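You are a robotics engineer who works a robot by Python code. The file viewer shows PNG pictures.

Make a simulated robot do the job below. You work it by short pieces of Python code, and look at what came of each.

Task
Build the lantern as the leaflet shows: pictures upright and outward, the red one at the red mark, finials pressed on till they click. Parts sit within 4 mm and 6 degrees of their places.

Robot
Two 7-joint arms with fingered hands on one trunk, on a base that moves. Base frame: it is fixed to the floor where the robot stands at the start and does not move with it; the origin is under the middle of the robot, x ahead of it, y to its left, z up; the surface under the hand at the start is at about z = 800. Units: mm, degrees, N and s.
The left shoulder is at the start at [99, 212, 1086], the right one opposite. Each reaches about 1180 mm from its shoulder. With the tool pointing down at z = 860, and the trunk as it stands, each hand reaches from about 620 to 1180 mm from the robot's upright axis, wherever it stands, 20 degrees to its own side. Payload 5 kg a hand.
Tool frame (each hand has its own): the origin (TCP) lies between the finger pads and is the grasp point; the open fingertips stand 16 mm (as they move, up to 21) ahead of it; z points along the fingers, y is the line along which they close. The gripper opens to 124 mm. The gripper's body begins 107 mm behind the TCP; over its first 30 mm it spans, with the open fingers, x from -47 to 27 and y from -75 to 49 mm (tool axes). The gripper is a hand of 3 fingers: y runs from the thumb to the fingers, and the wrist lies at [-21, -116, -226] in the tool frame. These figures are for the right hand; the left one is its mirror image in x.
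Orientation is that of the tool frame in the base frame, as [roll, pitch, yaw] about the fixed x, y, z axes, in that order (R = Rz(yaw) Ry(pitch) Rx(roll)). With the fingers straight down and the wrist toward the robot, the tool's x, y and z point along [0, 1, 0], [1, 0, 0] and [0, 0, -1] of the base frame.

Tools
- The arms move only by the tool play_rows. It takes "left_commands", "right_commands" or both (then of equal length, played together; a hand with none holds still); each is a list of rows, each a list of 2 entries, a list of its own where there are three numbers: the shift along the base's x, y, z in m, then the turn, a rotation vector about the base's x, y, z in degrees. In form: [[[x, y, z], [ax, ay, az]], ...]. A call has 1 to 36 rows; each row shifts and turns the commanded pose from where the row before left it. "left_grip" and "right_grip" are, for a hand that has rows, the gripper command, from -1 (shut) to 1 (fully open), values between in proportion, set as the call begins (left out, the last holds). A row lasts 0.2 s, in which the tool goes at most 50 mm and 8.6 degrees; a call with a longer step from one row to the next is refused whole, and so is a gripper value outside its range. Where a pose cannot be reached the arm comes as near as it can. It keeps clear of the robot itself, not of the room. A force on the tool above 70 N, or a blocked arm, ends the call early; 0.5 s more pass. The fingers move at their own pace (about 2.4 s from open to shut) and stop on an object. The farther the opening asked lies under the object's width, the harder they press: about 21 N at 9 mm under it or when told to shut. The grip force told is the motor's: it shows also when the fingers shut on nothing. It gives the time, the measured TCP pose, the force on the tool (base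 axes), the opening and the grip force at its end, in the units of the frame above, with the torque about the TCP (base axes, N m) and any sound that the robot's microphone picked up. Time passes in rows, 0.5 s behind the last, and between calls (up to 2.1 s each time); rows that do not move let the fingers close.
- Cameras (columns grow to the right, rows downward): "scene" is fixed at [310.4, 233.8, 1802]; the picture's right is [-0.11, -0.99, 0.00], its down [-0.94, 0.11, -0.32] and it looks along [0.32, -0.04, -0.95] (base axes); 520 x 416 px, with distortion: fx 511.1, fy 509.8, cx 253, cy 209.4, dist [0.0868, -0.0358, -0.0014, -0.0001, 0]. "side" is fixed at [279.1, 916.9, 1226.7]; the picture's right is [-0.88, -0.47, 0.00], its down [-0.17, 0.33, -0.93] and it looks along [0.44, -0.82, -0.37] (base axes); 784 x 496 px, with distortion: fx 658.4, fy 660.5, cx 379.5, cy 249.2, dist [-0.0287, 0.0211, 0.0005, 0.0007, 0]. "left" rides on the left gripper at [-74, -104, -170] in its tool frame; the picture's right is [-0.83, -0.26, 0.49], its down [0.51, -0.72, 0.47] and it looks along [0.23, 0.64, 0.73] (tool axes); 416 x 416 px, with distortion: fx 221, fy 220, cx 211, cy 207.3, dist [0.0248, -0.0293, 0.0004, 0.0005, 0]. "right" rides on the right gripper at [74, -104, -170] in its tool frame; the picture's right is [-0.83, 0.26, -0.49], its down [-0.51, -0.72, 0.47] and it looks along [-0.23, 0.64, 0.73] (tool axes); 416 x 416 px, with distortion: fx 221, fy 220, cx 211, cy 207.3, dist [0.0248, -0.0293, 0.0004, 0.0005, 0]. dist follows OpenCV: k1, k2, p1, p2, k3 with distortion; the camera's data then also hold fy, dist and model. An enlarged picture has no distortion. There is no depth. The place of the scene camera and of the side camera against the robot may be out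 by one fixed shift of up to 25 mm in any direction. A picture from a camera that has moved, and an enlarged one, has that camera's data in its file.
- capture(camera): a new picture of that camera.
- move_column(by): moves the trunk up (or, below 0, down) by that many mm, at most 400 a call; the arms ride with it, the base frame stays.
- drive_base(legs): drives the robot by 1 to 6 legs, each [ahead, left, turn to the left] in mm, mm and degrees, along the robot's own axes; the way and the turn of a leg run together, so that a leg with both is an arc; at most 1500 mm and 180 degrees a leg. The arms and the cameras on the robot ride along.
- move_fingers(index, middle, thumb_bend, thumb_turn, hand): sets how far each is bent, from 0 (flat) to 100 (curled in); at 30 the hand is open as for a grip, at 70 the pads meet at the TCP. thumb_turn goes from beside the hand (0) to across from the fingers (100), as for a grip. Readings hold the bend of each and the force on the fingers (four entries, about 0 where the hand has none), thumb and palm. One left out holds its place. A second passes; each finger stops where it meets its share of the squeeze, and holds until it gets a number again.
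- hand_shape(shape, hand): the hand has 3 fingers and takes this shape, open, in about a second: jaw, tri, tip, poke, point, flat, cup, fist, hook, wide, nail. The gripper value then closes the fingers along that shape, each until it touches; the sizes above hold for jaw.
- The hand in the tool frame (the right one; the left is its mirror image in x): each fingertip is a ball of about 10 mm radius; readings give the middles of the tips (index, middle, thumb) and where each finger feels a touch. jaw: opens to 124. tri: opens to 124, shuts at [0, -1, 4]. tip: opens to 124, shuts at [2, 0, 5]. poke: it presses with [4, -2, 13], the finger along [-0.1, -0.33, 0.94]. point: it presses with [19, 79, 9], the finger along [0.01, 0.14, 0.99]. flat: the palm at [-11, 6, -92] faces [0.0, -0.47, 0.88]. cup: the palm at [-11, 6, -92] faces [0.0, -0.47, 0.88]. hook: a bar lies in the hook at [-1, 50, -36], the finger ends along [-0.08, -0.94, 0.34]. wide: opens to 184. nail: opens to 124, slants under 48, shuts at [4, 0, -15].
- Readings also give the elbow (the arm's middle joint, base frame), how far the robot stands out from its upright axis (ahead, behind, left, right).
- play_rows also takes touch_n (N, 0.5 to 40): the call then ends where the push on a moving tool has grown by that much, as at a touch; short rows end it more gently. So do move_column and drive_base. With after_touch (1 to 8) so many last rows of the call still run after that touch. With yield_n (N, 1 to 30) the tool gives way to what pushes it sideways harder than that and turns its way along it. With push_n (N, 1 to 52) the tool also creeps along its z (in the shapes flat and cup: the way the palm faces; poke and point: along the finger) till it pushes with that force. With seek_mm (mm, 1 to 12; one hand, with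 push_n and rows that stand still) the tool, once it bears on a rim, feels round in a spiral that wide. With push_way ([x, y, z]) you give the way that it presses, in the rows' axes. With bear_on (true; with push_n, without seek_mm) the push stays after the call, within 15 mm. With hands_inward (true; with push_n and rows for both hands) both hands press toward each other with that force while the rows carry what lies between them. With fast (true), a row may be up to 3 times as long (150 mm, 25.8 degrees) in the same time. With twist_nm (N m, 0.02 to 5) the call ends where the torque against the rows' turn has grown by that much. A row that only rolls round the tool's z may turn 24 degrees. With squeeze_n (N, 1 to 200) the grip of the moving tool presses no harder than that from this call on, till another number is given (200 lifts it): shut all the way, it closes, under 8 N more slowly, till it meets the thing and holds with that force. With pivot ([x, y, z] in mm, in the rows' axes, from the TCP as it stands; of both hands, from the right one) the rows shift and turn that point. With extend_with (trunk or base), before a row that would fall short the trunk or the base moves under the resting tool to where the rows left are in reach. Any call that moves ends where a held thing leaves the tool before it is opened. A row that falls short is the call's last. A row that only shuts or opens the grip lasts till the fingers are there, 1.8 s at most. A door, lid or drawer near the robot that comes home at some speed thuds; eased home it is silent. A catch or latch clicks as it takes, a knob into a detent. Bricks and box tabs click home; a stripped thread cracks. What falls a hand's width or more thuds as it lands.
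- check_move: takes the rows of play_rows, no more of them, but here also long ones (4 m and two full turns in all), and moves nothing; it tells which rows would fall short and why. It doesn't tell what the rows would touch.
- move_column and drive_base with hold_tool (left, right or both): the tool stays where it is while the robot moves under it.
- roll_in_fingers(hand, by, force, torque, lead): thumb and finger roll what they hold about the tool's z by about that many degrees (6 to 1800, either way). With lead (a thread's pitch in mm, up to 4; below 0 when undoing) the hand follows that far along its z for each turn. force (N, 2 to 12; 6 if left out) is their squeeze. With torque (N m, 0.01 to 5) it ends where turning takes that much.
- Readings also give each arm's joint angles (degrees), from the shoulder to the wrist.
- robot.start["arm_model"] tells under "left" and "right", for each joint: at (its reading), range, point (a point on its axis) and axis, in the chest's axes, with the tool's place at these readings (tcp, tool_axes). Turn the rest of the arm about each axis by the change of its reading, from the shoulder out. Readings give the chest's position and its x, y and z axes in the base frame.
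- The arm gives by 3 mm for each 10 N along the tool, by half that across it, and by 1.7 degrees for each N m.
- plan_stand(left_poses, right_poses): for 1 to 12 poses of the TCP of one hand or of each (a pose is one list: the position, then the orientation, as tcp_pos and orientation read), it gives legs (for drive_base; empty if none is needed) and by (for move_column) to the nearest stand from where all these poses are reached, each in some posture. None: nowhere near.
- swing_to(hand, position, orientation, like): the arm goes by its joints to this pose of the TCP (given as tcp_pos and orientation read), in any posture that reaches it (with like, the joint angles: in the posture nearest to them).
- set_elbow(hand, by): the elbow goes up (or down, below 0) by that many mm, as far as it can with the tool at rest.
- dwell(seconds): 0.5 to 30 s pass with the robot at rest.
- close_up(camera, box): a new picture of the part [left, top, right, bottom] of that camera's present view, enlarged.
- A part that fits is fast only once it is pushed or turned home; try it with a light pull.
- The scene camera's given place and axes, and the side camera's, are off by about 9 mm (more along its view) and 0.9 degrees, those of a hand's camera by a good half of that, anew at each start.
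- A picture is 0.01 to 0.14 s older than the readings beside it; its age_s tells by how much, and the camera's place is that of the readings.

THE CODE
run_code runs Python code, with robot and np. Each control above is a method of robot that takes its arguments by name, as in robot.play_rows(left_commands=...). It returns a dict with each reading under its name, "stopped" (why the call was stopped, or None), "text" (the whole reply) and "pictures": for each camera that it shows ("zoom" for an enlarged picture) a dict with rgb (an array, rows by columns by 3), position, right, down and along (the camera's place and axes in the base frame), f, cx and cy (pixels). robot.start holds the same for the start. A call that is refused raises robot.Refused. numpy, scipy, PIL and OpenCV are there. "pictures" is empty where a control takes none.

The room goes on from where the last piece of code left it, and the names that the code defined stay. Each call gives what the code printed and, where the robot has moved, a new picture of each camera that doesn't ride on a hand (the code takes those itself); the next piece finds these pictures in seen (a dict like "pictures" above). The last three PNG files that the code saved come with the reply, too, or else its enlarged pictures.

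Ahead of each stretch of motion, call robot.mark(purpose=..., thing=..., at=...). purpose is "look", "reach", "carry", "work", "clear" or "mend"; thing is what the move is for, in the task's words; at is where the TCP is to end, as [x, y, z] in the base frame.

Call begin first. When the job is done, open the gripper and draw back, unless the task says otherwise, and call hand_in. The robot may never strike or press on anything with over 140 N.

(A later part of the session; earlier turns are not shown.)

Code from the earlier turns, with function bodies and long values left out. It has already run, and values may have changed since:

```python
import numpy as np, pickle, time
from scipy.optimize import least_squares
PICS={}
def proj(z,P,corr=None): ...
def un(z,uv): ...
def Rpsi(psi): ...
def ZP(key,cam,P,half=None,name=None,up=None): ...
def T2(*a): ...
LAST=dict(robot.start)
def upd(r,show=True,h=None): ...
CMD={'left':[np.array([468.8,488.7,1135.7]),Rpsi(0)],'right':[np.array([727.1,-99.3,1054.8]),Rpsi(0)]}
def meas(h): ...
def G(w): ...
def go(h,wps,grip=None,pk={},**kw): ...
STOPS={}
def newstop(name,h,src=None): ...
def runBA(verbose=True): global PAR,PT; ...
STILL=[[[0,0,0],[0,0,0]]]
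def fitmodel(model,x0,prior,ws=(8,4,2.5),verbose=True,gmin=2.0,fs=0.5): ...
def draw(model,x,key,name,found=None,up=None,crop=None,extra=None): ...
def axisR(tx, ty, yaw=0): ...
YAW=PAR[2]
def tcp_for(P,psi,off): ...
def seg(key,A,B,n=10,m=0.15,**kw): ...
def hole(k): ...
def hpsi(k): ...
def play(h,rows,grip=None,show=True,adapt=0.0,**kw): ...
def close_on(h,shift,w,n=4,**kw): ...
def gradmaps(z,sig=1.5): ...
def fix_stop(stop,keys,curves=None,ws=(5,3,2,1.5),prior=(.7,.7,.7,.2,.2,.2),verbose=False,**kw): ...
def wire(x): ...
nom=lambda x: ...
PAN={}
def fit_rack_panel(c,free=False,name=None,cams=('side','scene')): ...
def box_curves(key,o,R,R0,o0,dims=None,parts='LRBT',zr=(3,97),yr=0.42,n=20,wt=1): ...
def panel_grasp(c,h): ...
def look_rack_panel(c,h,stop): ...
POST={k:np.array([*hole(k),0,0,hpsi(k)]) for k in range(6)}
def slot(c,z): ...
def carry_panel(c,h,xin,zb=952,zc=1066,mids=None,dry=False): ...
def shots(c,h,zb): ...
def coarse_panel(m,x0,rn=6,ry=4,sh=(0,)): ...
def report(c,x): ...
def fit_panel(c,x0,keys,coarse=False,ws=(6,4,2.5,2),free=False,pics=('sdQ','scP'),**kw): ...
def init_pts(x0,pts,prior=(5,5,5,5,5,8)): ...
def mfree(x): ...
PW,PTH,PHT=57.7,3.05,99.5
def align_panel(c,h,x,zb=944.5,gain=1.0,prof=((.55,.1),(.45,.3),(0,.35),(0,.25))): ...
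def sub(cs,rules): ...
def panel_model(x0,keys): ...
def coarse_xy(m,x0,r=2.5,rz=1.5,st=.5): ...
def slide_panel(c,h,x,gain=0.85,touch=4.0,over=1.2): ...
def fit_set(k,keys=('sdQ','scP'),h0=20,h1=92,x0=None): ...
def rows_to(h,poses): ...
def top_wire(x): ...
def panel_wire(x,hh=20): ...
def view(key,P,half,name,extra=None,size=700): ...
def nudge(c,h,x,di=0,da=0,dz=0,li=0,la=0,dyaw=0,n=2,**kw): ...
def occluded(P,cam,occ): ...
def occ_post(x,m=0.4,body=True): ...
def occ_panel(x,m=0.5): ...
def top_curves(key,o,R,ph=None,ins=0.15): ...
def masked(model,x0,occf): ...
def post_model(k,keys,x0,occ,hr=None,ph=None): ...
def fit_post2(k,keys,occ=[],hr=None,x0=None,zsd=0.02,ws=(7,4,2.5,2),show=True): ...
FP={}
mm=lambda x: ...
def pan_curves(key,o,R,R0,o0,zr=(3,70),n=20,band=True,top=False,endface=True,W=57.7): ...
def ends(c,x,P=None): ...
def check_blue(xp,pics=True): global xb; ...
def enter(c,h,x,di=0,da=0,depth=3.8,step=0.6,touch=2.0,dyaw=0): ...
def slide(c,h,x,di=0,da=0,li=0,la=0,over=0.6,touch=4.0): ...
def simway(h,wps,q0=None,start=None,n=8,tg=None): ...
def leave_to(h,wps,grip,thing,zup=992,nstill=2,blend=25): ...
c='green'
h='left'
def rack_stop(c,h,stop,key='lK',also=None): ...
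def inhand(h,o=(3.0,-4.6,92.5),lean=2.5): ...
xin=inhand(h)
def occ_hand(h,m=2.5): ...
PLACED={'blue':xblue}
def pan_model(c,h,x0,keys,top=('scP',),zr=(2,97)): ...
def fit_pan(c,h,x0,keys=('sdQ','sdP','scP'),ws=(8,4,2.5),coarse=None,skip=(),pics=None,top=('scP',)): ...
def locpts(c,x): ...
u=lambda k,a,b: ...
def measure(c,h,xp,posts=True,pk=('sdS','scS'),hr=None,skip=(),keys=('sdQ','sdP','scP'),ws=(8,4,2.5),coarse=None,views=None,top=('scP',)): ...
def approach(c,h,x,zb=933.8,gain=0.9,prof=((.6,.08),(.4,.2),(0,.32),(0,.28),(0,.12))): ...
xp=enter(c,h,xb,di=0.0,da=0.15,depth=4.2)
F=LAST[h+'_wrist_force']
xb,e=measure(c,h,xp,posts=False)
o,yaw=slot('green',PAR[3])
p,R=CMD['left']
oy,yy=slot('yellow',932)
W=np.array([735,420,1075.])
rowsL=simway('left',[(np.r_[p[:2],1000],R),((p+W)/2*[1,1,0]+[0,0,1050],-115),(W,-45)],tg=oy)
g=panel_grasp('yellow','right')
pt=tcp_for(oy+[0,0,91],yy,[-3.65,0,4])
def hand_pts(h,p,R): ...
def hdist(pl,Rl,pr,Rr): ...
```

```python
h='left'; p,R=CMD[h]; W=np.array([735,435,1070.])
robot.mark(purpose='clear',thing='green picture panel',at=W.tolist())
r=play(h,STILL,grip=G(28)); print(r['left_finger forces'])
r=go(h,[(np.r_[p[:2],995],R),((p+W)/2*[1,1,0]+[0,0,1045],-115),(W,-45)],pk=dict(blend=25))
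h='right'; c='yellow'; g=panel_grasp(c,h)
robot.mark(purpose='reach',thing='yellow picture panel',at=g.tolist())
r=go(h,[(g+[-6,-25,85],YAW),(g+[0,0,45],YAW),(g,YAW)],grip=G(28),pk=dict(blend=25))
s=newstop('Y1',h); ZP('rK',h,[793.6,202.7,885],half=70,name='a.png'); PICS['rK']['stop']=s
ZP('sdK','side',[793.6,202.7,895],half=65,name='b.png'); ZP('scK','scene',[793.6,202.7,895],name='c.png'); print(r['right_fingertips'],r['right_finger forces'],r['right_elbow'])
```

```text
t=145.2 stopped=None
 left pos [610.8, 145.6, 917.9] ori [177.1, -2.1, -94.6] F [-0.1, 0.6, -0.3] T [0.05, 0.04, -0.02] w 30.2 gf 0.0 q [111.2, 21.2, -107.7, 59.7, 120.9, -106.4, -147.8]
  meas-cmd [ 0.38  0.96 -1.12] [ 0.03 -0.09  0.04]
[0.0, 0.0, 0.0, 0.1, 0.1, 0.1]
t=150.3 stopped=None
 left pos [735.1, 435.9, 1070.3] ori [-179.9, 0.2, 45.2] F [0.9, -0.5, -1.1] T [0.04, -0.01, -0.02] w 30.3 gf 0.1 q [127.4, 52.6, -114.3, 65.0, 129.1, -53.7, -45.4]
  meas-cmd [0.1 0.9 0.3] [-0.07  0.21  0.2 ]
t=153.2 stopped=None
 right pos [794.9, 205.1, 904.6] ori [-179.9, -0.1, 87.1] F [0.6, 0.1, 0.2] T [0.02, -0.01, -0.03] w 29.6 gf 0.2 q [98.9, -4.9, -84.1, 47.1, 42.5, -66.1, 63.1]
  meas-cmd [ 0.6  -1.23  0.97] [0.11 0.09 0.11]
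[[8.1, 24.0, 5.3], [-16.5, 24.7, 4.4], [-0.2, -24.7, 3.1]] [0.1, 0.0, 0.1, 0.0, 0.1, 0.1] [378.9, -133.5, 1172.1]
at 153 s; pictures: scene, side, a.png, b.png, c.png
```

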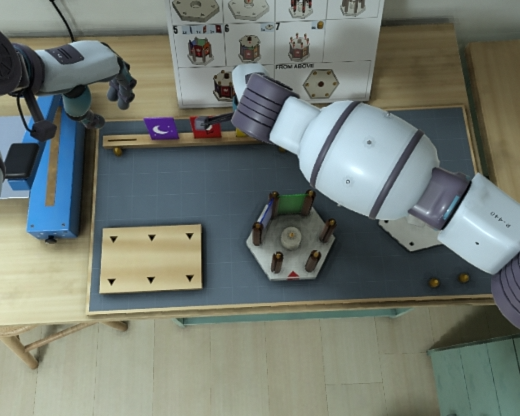

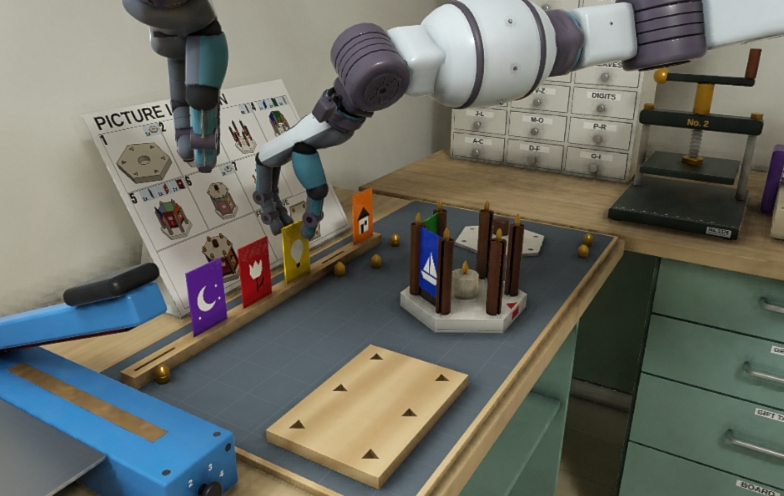

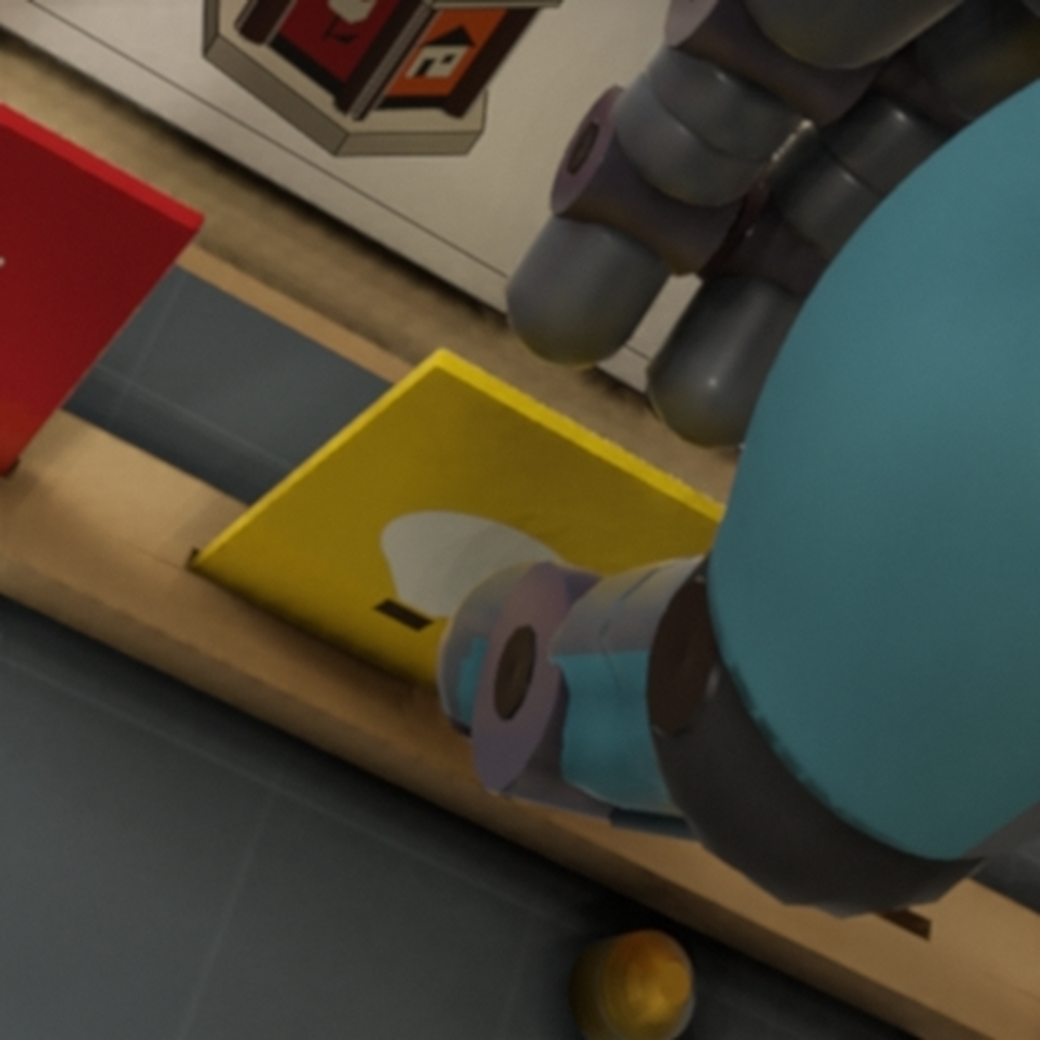

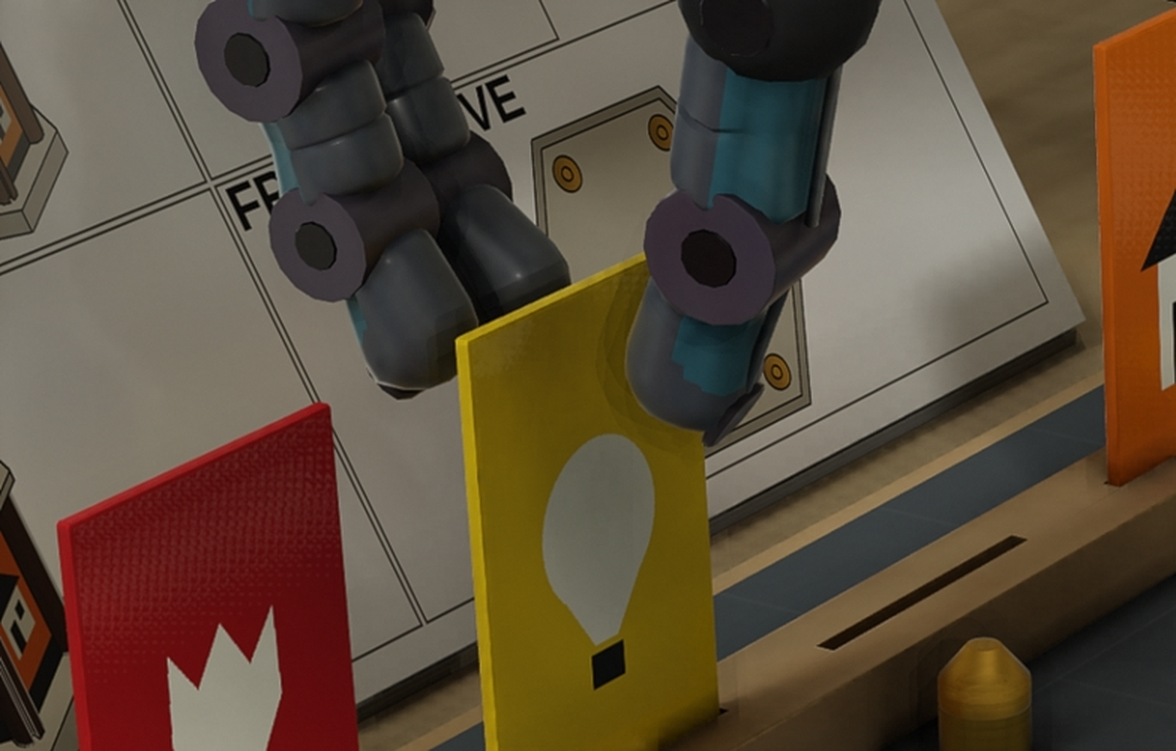

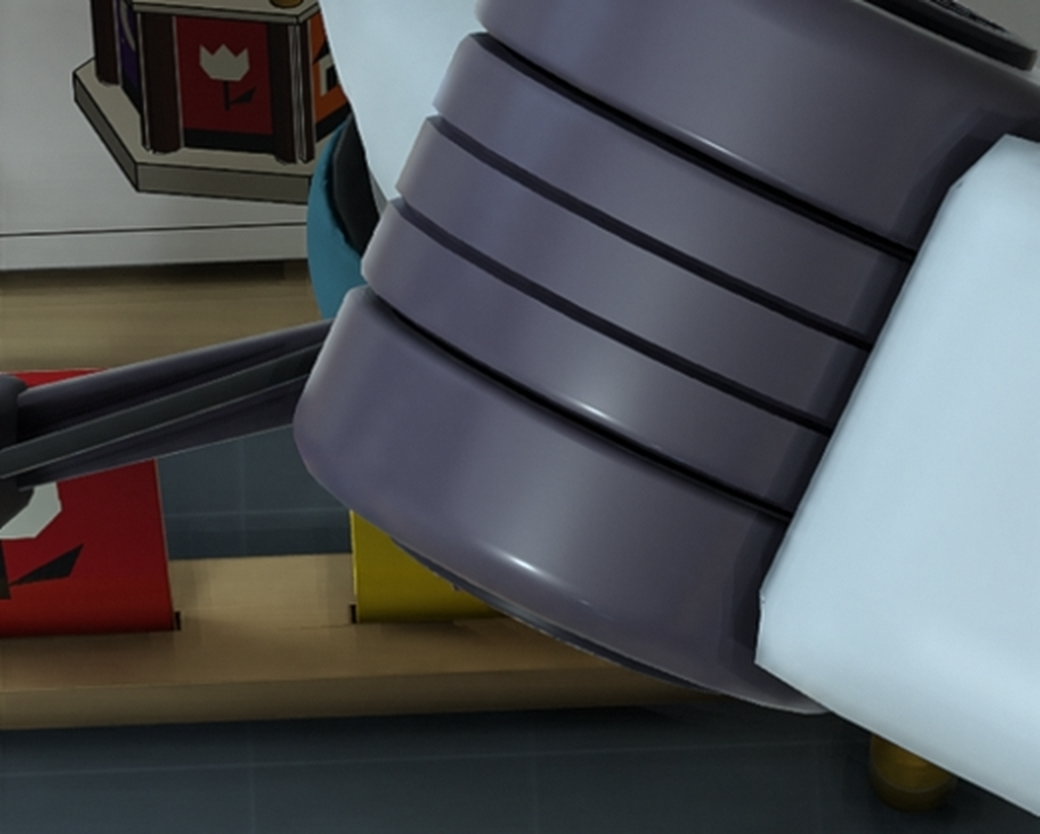

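```python
def rack_cur(c,h,also):
    def cur(k):
        x=PAN[c]; R=axisR(*x[3:6]); o=x[:3]; s=-1 if h=='left' else 1; H=x[8]
        L=lambda a,b,z:o+R@[a*1.4,b*28.75,z]
        out=[seg(k,L(-1,s,18),L(-1,s,96),20,0,nm='e'),seg(k,L(1,s*.9,H-.1),L(1,-s*.5,H-.1),16,0,nm='t')]
        if also:
            x=PAN[also]; R=axisR(*x[3:6]); o=x[:3]
            out+=[seg(k,L(-1,-s,25),L(-1,-s,96),12,0,nm='e2',wt=.7),seg(k,L(1,-s*.9,H-.1),L(1,s*.3,H-.1),8,0,nm='t2',wt=.7)]
        return out
    return cur
m,d=fix_stop('Y1',['rK'],rack_cur('yellow','right','red'),ws=(14,7,3,2),prior=(3,3,3,.4,.4,.4)); draw(m,d,'rK','a.png',up=2,extra=None)
X,e=T2(('rK',(568,305)),('sdK',(421,329))); print('index tip',X,e)
p,R=meas('right'); tips=np.array(LAST['right_fingertips']); print('by reading',p+tips@R.T)
print('proj of read tips in side',proj(PICS['sdK'],p+tips@R.T)*1.5)
x=PAN['yellow']; print('panel centre at 90',x[:3]+axisR(*x[3:6])@[0,0,90])
```

```text
Y1 corr [-4.28  4.18 13.34 -0.04  0.06  1.83] sd [0.41 0.19 0.63 0.18 0.35 0.2 ] inliers 39 true-cmd [-3.67  2.95 14.31]
index tip [822.06 209.9  899.98] [0.52 0.52]
by reading [[819.27 211.99 899.27]
 [818.73 187.38 900.13]
 [770.22 206.16 901.54]]
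proj of read tips in side [[424.32 338.48]
 [516.6  288.77]
 [699.14 365.42]]
panel centre at 90 [795.43 202.87 899.18]
at 153 s; pictures: a.png
```

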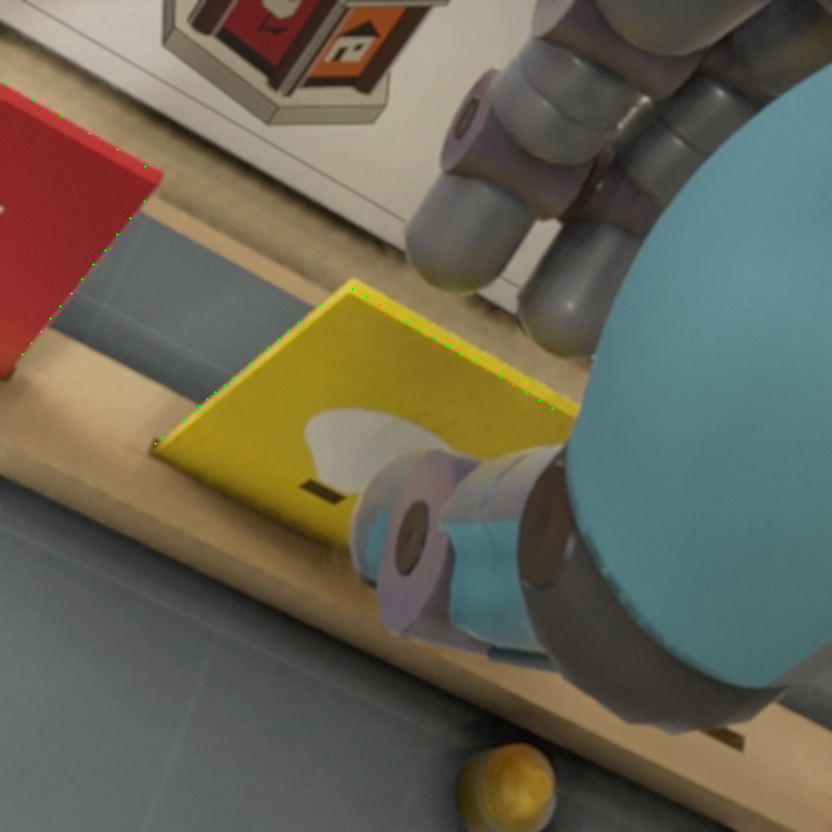

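```python
def rack_cur(c,h,also):
    def cur(k):
        x=PAN[c]; R=axisR(*x[3:6]); o=x[:3]; s=-1 if h=='left' else 1; H=x[8]
        L=lambda a,b,z:o+R@[a*1.4,b*28.75,z]
        out=[seg(k,L(1,s,22),L(1,s,96),20,0,nm='e'),seg(k,L(1,s*.9,H-.1),L(1,-s*.5,H-.1),16,0,nm='t'),seg(k,L(-1,s*.9,14.3),L(-1,s*.1,14.3),10,0,nm='b',wt=.4)]
        if also:
            x=PAN[also]; R=axisR(*x[3:6]); o=x[:3]
            out+=[seg(k,L(-1,-s,25),L(-1,-s,96),12,0,nm='e2',wt=.7),seg(k,L(1,-s*.9,H-.1),L(1,s*.3,H-.1),8,0,nm='t2',wt=.7)]
        return out
    return cur
def pp(c,a,b,z): x=PAN[c]; return x[:3]+axisR(*x[3:6])@[a*1.5,b*28.85,z]
pk=[(pp('yellow',1,1,100.3),(441,348)),(pp('red',1,-1,100.3),(205,217)),(pp('yellow',-1,1,14.3),(194,567)),(pp('red',-1,-1,14.3),(10,473))]
st=STOPS['Y1']
def res(d):
    st['d'][:]=d; return np.concatenate([proj(PICS['rK'],P)-un(PICS['rK'],uv) for P,uv in pk]+[d/np.array([3,3,3,.4,.4,.4])])
d0=least_squares(res,np.zeros(6)).x; print(d0,res(d0)[:8])
cur=rack_cur('yellow','right','red')
def m(x): st['d'][:]=x; return cur('rK')
d,sd,f=fitmodel(m,d0,[2,2,2,.3,.3,.3],ws=(3,2),verbose=True); print(d,sd); draw(m,d,'rK','a.png',up=2)
X,e=T2(('rK',(568,305)),('sdK',(421,329))); print('index tip',X,e)
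X,e=T2(('rK',(706,388)),('sdK',(514,281))); print('middle tip',X,e)
```

```text
[-0.03  3.24  2.42  0.15  0.38  0.06] [-0.15 -0.27  0.43 -0.19  0.27  0.09 -0.7   0.39]
    rK e 20/20 in med 0.01
    rK t 16/16 in med 0.03
    rK b 10/10 in med 0.14
    rK e2 12/12 in med 0.20
    rK t2 5/8 in med 0.20
[-0.15  3.03  2.41  0.17  0.66 -0.01] [0.33 0.17 0.57 0.11 0.15 0.11]
index tip [818.43 213.33 901.39] [0.36 0.36]
middle tip [815.83 191.05 903.01] [0.57 0.57]
at 153 s; pictures: a.png
```

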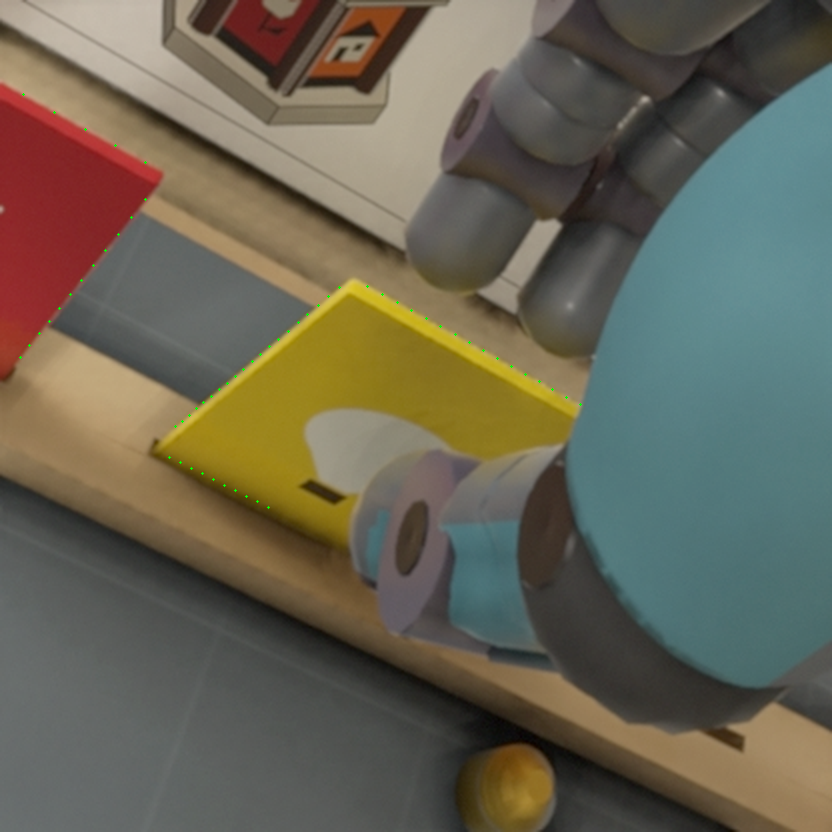

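```python
def inhand(h,o=(1.6,-5.2,91),lean=3.0,la=0.8,dyaw=1.5):
    p,R=CMD[h]; s=1 if h=='left' else -1; o=np.array(o,float)*[s,1,1]; l=R@[s*la,lean,0]
    return np.array([*(p+R@o),l[0],l[1],np.degrees(np.arctan2(R[1,1],R[0,1]))+s*dyaw])
r=close_on(h,[0.4,0,-1.2],0,n=5)
ff=r[h+'_finger forces']; assert min(ff[0],ff[1])>2 and ff[4]>6
ZP('scS','scene',[555,145,885],half=54)
xin=inhand(h); print(xin)
r=carry_panel(c,h,xin,zb=951); print(r[h+'_finger forces'])
shots(c,h,951); o,yaw=slot(c,951); xp=np.array([*o,0,0,yaw])
for k_,n_ in (('sdQ','a.png'),('scP','b.png'),('lP','c.png')):
    draw(lambda x:[],None,k_,n_,extra=panel_wire(xp,99.5),up=1)
```

```text
t=154.9 stopped=None
 right pos [794.9, 205.3, 904.6] ori [-179.9, -0.1, 87.1] F [0.1, -0.3, 0.7] T [0.0, 0.0, -0.03] w 0.4 gf 20.3 q [98.8, -4.9, -84.1, 47.1, 42.4, -66.0, 63.1]
  meas-cmd [ 0.2  -1.03  2.17] [0.11 0.09 0.11]
[[8.7, 7.4, 5.3], [-16.0, 7.6, 5.4], [0.2, -13.4, 4.4]] [2.8, 1.2, 0.1, 0.0, 3.9, 0.0] [[8.4, -0.7, 5.2], [-15.2, -1.1, 5.1], [0.2, -4.4, 4.1]]
Traceback (most recent call last):
  File "code109", line 5, in <module>
    ff=r[h+'_finger forces']; assert min(ff[0],ff[1])>2 and ff[4]>6
                                     ^^^^^^^^^^^^^^^^^^^^^^^^^^^^^^
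AssertionError
at 155 s; pictures: scene, side
```

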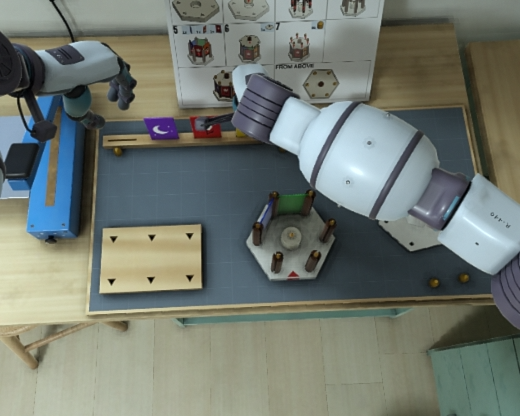

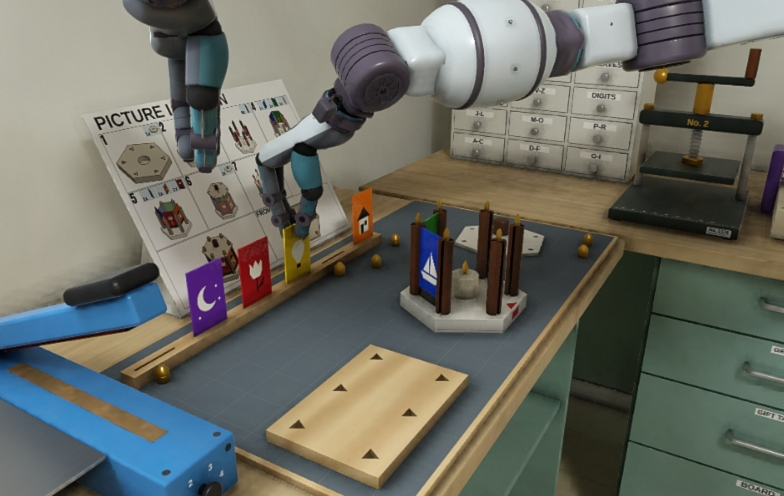

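```python
r=robot.capture(camera='right'); print({k:v for k,v in r.items() if k.startswith('right') or k=='time'}); print(r['text'][:600])
ZP('sdK','side',[793.6,202.7,895],half=65,name='b.png'); ZP('rK',h,[793.6,202.7,885],half=70,name='a.png',up=1.5)
```

```text
{}
taken
at 155 s; pictures: b.png, a.png
```

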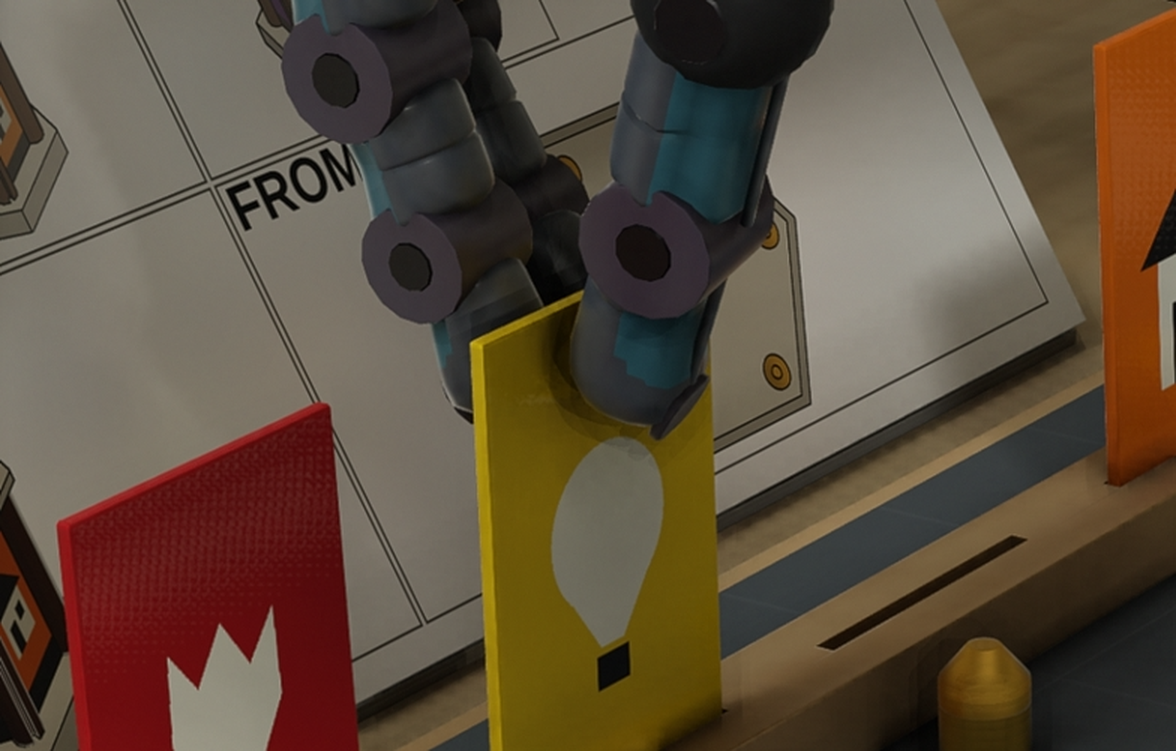

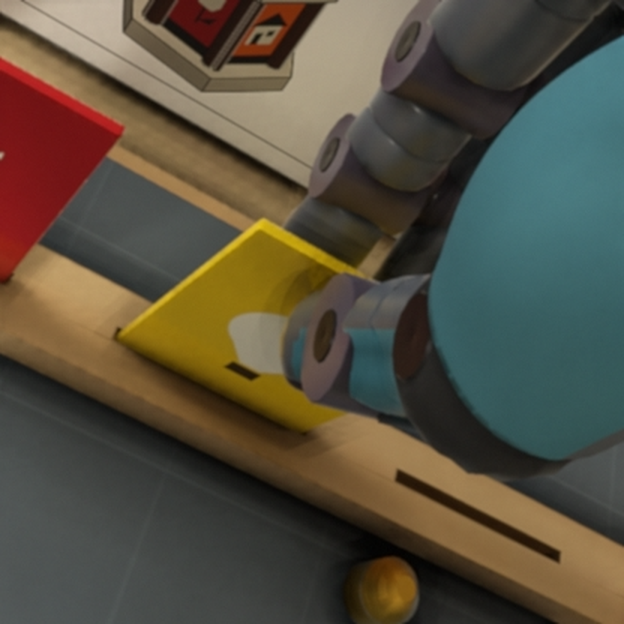

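```python
r=robot.dwell(seconds=0.5); upd(r,True,h); ff=r[h+'_finger forces']; print(ff,r[h+'_fingertips'])
assert min(ff[0],ff[1])>2 and ff[4]>6
ZP('scS','scene',[555,145,885],half=54)
ty=np.array(r[h+'_fingertips'])[:,1]; yo=((ty[0]+ty[1])/2+ty[2])/2
xin=inhand(h,o=(1.6,-4.4+yo,91)); print(xin)
r=carry_panel(c,h,xin,zb=951); print(r[h+'_finger forces'],r[h+'_fingertips'])
shots(c,h,951); o,yaw=slot(c,951); xp=np.array([*o,0,0,yaw])
for k_,n_ in (('sdQ','a.png'),('scP','b.png'),('lP','c.png')):
    draw(lambda x:[],None,k_,n_,extra=panel_wire(xp,99.5),up=1)
```

```text
t=155.4 stopped=None
 right pos [795.0, 205.3, 904.1] ori [-179.9, -0.1, 87.1] F [-0.1, 0.2, -0.6] T [0.02, -0.03, 0.0] w 0.5 gf 20.9 q [98.8, -4.9, -84.1, 47.1, 42.4, -66.0, 63.2]
[12.9, 5.9, 0.1, 0.1, 18.6, 0.1] [[5.8, 5.7, 4.1], [-14.3, 6.7, 4.9], [-0.5, -11.1, 3.2]]
[787.77 205.1  811.43   2.95  -0.96  -4.51]
20 every row is in reach
right fingertips at the last pose, as now bent (base frame): [[569.0, 97.0, 1040.0], [587.0, 108.0, 1040.0], [582.0, 85.0, 1040.0]]
t=159.8 stopped=None
 right pos [577.0, 93.8, 1043.7] ori [176.8, 0.8, -151.7] F [0.1, 0.5, -0.5] T [-0.02, -0.01, -0.01] w 0.5 gf 20.9 q [97.0, 19.1, -67.0, 77.9, 106.7, -84.4, -62.6]
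  meas-cmd [ 0.06 -0.88  1.5 ] [ 0.18  0.09 -0.05]
[12.6, 6.0, 0.0, 0.0, 18.5, 0.0] [[5.8, 5.7, 4.1], [-14.3, 6.7, 4.9], [-0.5, -11.1, 3.2]]
at 160 s; pictures: scene, side, a.png, b.png, c.png
```

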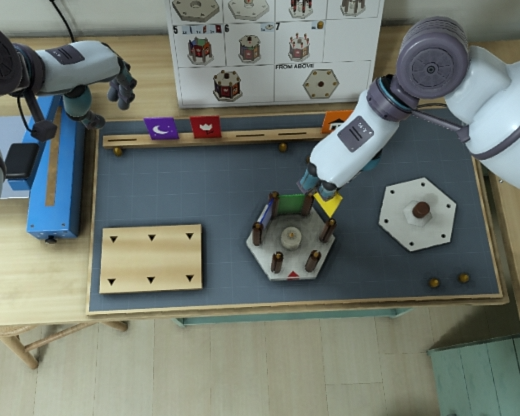

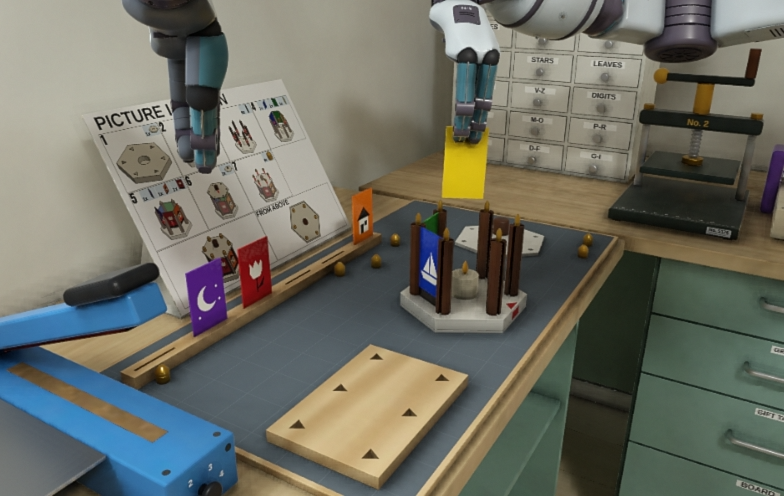

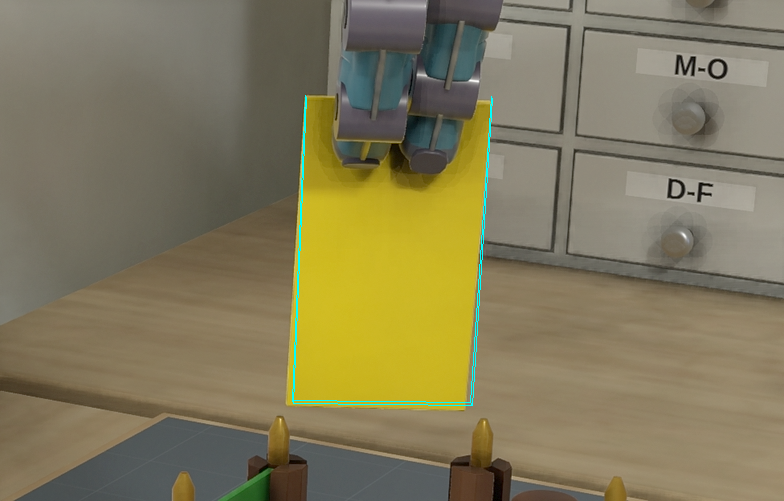

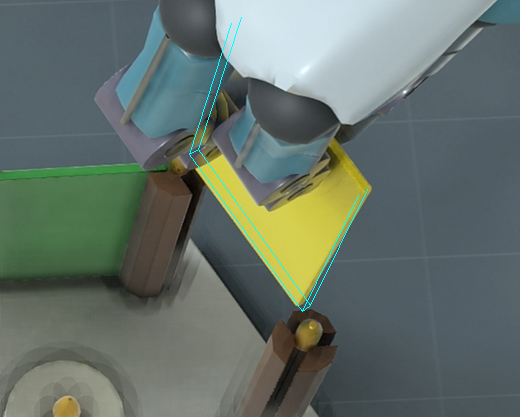

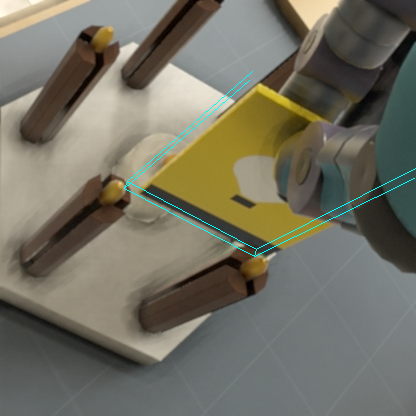

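```python
print(locpts(c,xp))
x0=init_pts(xp,[('sdQ',[1.5,28.8,0],u('sdQ',465,410)),('sdQ',[1.5,-28.8,0],u('sdQ',286,405)),('sdQ',[1.5,-28.8,PHT],u('sdQ',306,96)),('scP',[1.5,28.8,0],u('scP',299,307)),('scP',[-1.5,28.8,PHT],u('scP',372,188))])
xb,e=measure(c,h,x0,views=('scP','sdP'))
xb=fit_pan(c,h,xb,pics=('sdQ','scP'))
```

```text
{'Lb': array([471.91, 404.25]), 'Rb': array([292.5 , 402.35])}
init [582.51  94.84 950.11  -0.64  -1.34 116.67] res 1.1
  sdQ:Nb 30/30 sdQ:Nf 30/30 sdQ:F 29/30 sdQ:B 38/38 sdP:Nb 18/30 sdP:Nf 19/30 sdP:F 13/30 sdP:B 38/38 scP:Nb 30/30 scP:Nf 30/30 scP:B 25/25 scP:Tb 7/7 scP:Tf 5/5
[582.18  96.03 950.14  -0.48  -1.82 117.71] sd [0.05 0.07 0.03 0.06 0.05 0.19]
yellow: bottom z 950.14 | off inward 0.84 along -2.36 | lean inward -1.41 along 1.26 | yaw err 0.84
post 4 foot [-0.14 -0.14  0.02] top [-0.17  0.1   0.02] yaw err -0.7 sd lean [0.04 0.05]
post 5 foot [0.2  1.13 0.13] top [-0.07  0.34  0.12] yaw err 1.3 sd lean [0.14 0.13]
   post 4 (L): panel end inward 0.45 | gap to pin 3.27 | over top 18.79
   post 5 (R): panel end inward 0.89 | gap to pin -1.43 | over top 19.82
  sdQ:Nb 30/30 sdQ:Nf 30/30 sdQ:F 29/30 sdQ:B 38/38 sdP:Nb 18/30 sdP:Nf 19/30 sdP:F 13/30 sdP:B 38/38 scP:Nb 30/30 scP:Nf 30/30 scP:B 25/25 scP:Tb 7/7 scP:Tf 5/5
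[582.18  96.03 950.14  -0.48  -1.82 117.71] sd [0.05 0.07 0.03 0.06 0.05 0.19]
yellow: bottom z 950.14 | off inward 0.84 along -2.36 | lean inward -1.41 along 1.26 | yaw err 0.84
at 160 s; pictures: d.png, a.png, b.png
```

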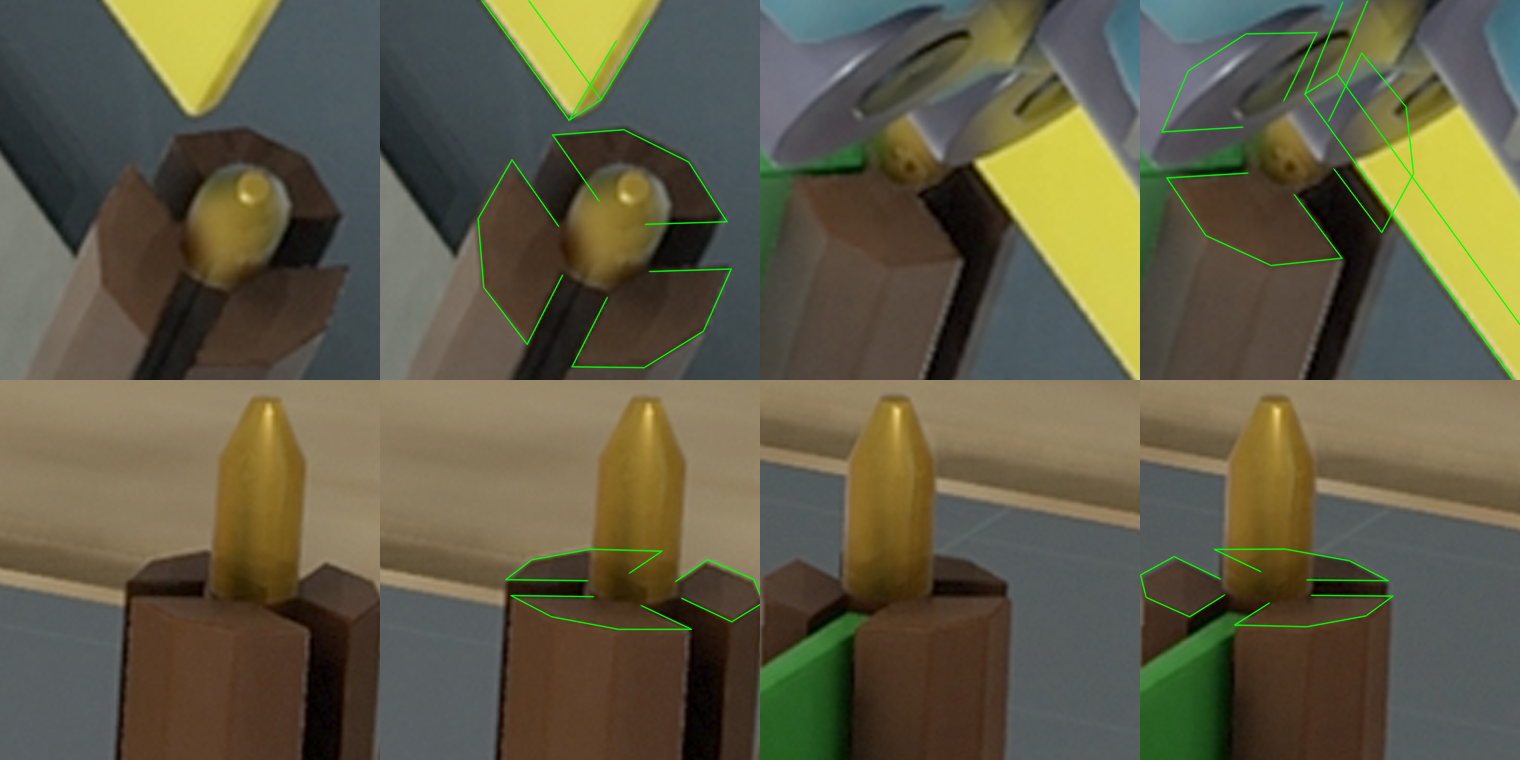

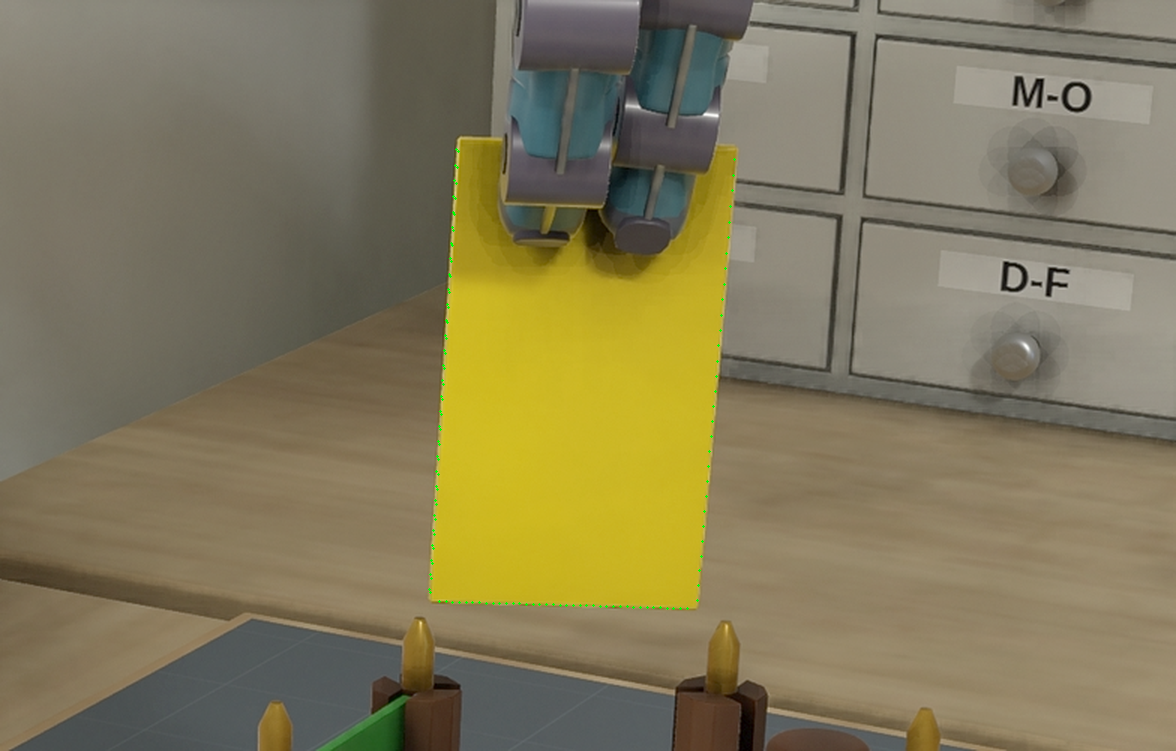

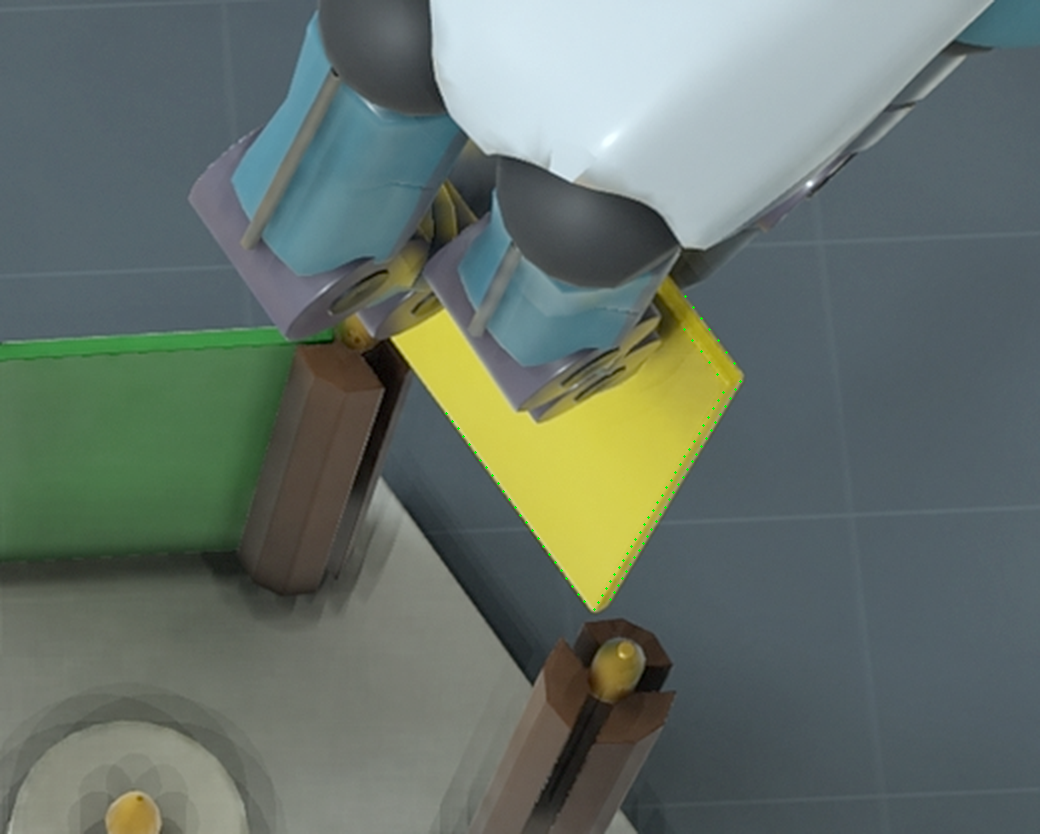

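```python
POST[4]=FP[4].copy(); POST[5]=np.r_[hole(5)+[0.1,0.1,0],-0.05,0.06,hpsi(5)]; FP[5]=POST[5].copy()
xp=approach(c,h,xb,zb=933.6,gain=0.95)
xb,e=measure(c,h,xp,ws=(10,5,2.5),hr={5:{'sdS':(70,96)}})
```

```text
t=161.1 stopped=None
 right pos [576.4, 96.1, 1026.0] ori [178.4, -0.2, -152.5] F [-0.1, 0.1, 0.3] T [0.0, 0.0, 0.0] w 0.0 gf 21.2 q [96.5, 18.7, -68.0, 77.6, 105.2, -84.1, -61.6]
  meas-cmd [0.37 0.23 0.29] [ 0.02 -0.25 -0.17]
[13.3, 5.6, 0.0, 0.0, 19.0, 0.1]
  sdQ:Nb 27/27 sdQ:Nf 27/27 sdQ:F 21/30 sdQ:B 37/38 sdP:Nb 16/27 sdP:Nf 17/27 sdP:F 9/30 sdP:B 35/38 scP:Nb 27/27 scP:Nf 30/30 scP:B 22/22 scP:Tb 8/8 scP:Tf 6/6
[580.81  94.71 933.88  -0.36  -0.01 117.21] sd [0.04 0.06 0.04 0.05 0.04 0.18]
yellow: bottom z 933.88 | off inward 0.19 along -0.53 | lean inward 0.16 along 0.32 | yaw err 0.22
post 4 foot [-0.14 -0.15  0.01] top [-0.16  0.13  0.01] yaw err -0.6 sd lean [0.04 0.05]
post 5 foot [-0.42 -0.09 -0.01] top [ 0.38 -0.49 -0.01] yaw err 2.6 sd lean [0.2  0.13]
   post 4 (L): panel end inward 0.05 | gap to pin 1.42 | over top 2.97
   post 5 (R): panel end inward 1.07 | gap to pin 0.40 | over top 3.28
at 161 s; pictures: scene, side, d.png
```

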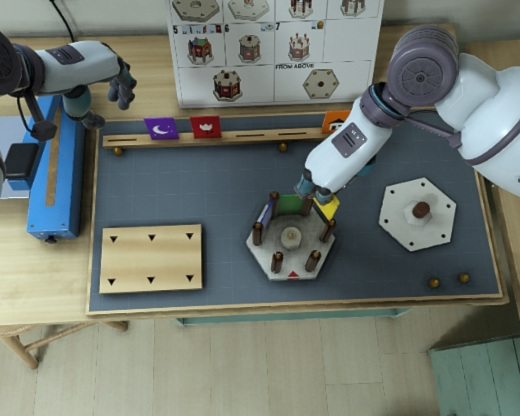

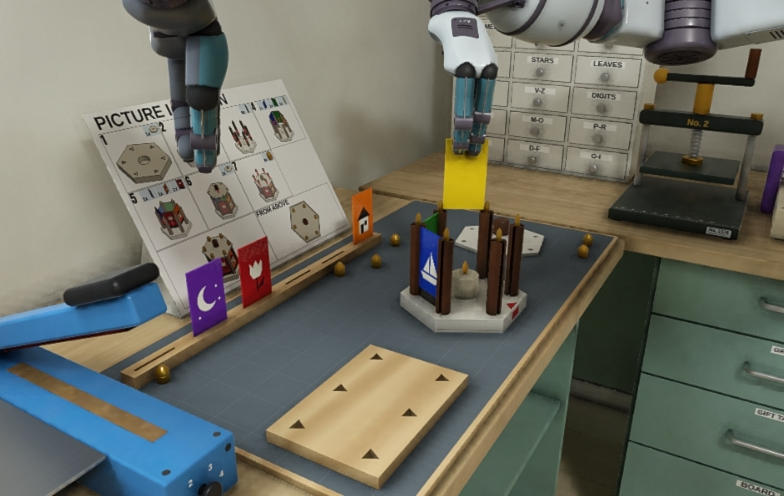

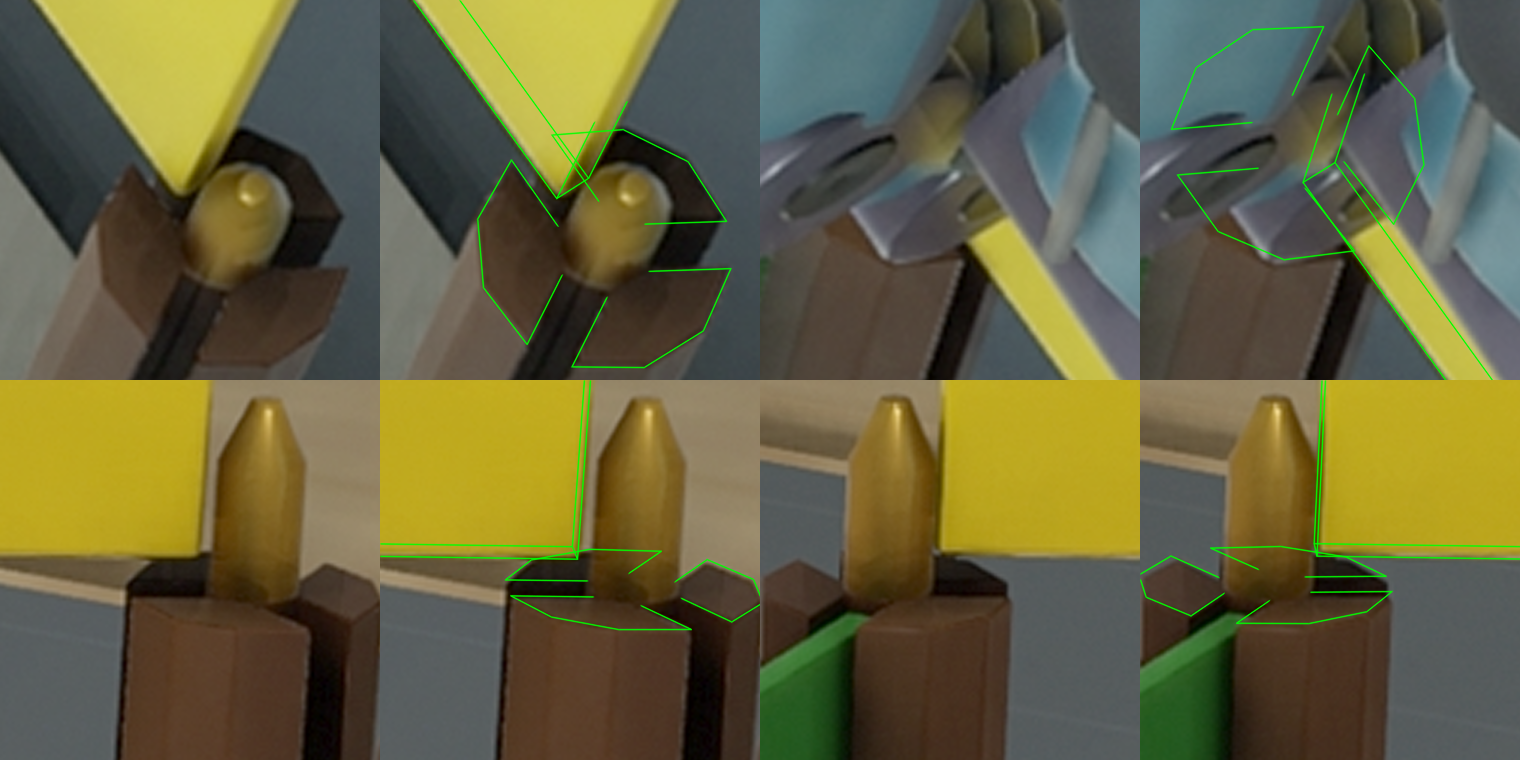

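```python
FP[5]=POST[5].copy(); ends(c,xb)
xp=nudge(c,h,xb,di=-0.1,da=0.3,dz=-1.9,n=2)
xb,e=measure(c,h,xp,posts=False)
```

```text
post 4 (L): panel end inward 0.05 | gap to pin 1.42 | over top 2.97
   post 5 (R): panel end inward 0.28 | gap to pin 0.39 | over top 3.27
t=161.6 stopped=None
 right pos [575.7, 95.7, 1026.2] ori [178.4, -0.2, -152.5] F [0.3, -0.7, -0.3] T [-0.01, 0.02, -0.01] w 0.0 gf 21.0 q [96.4, 18.7, -68.0, 77.6, 105.1, -84.1, -61.6]
  meas-cmd [-0.11  0.05  2.39] [ 0.02 -0.25 -0.17]
[13.5, 5.6, 0.0, 0.0, 19.1, 0.0]
  sdQ:Nb 26/26 sdQ:Nf 26/26 sdQ:F 26/30 sdQ:B 36/38 sdP:Nb 14/26 sdP:Nf 15/26 sdP:F 11/30 sdP:B 36/38 scP:Nb 27/27 scP:Nf 30/30 scP:B 22/22 scP:Tb 8/8 scP:Tf 5/5
[581.39  94.09 932.07  -0.64   0.35 117.43] sd [0.04 0.06 0.04 0.05 0.04 0.18]
yellow: bottom z 932.07 | off inward -0.63 along -0.77 | lean inward 0.60 along 0.41 | yaw err 0.44
   post 4 (L): panel end inward -0.86 | gap to pin 1.66 | over top 1.13
   post 5 (R): panel end inward -0.44 | gap to pin 0.15 | over top 1.50
at 162 s; pictures: scene, side, d.png
```

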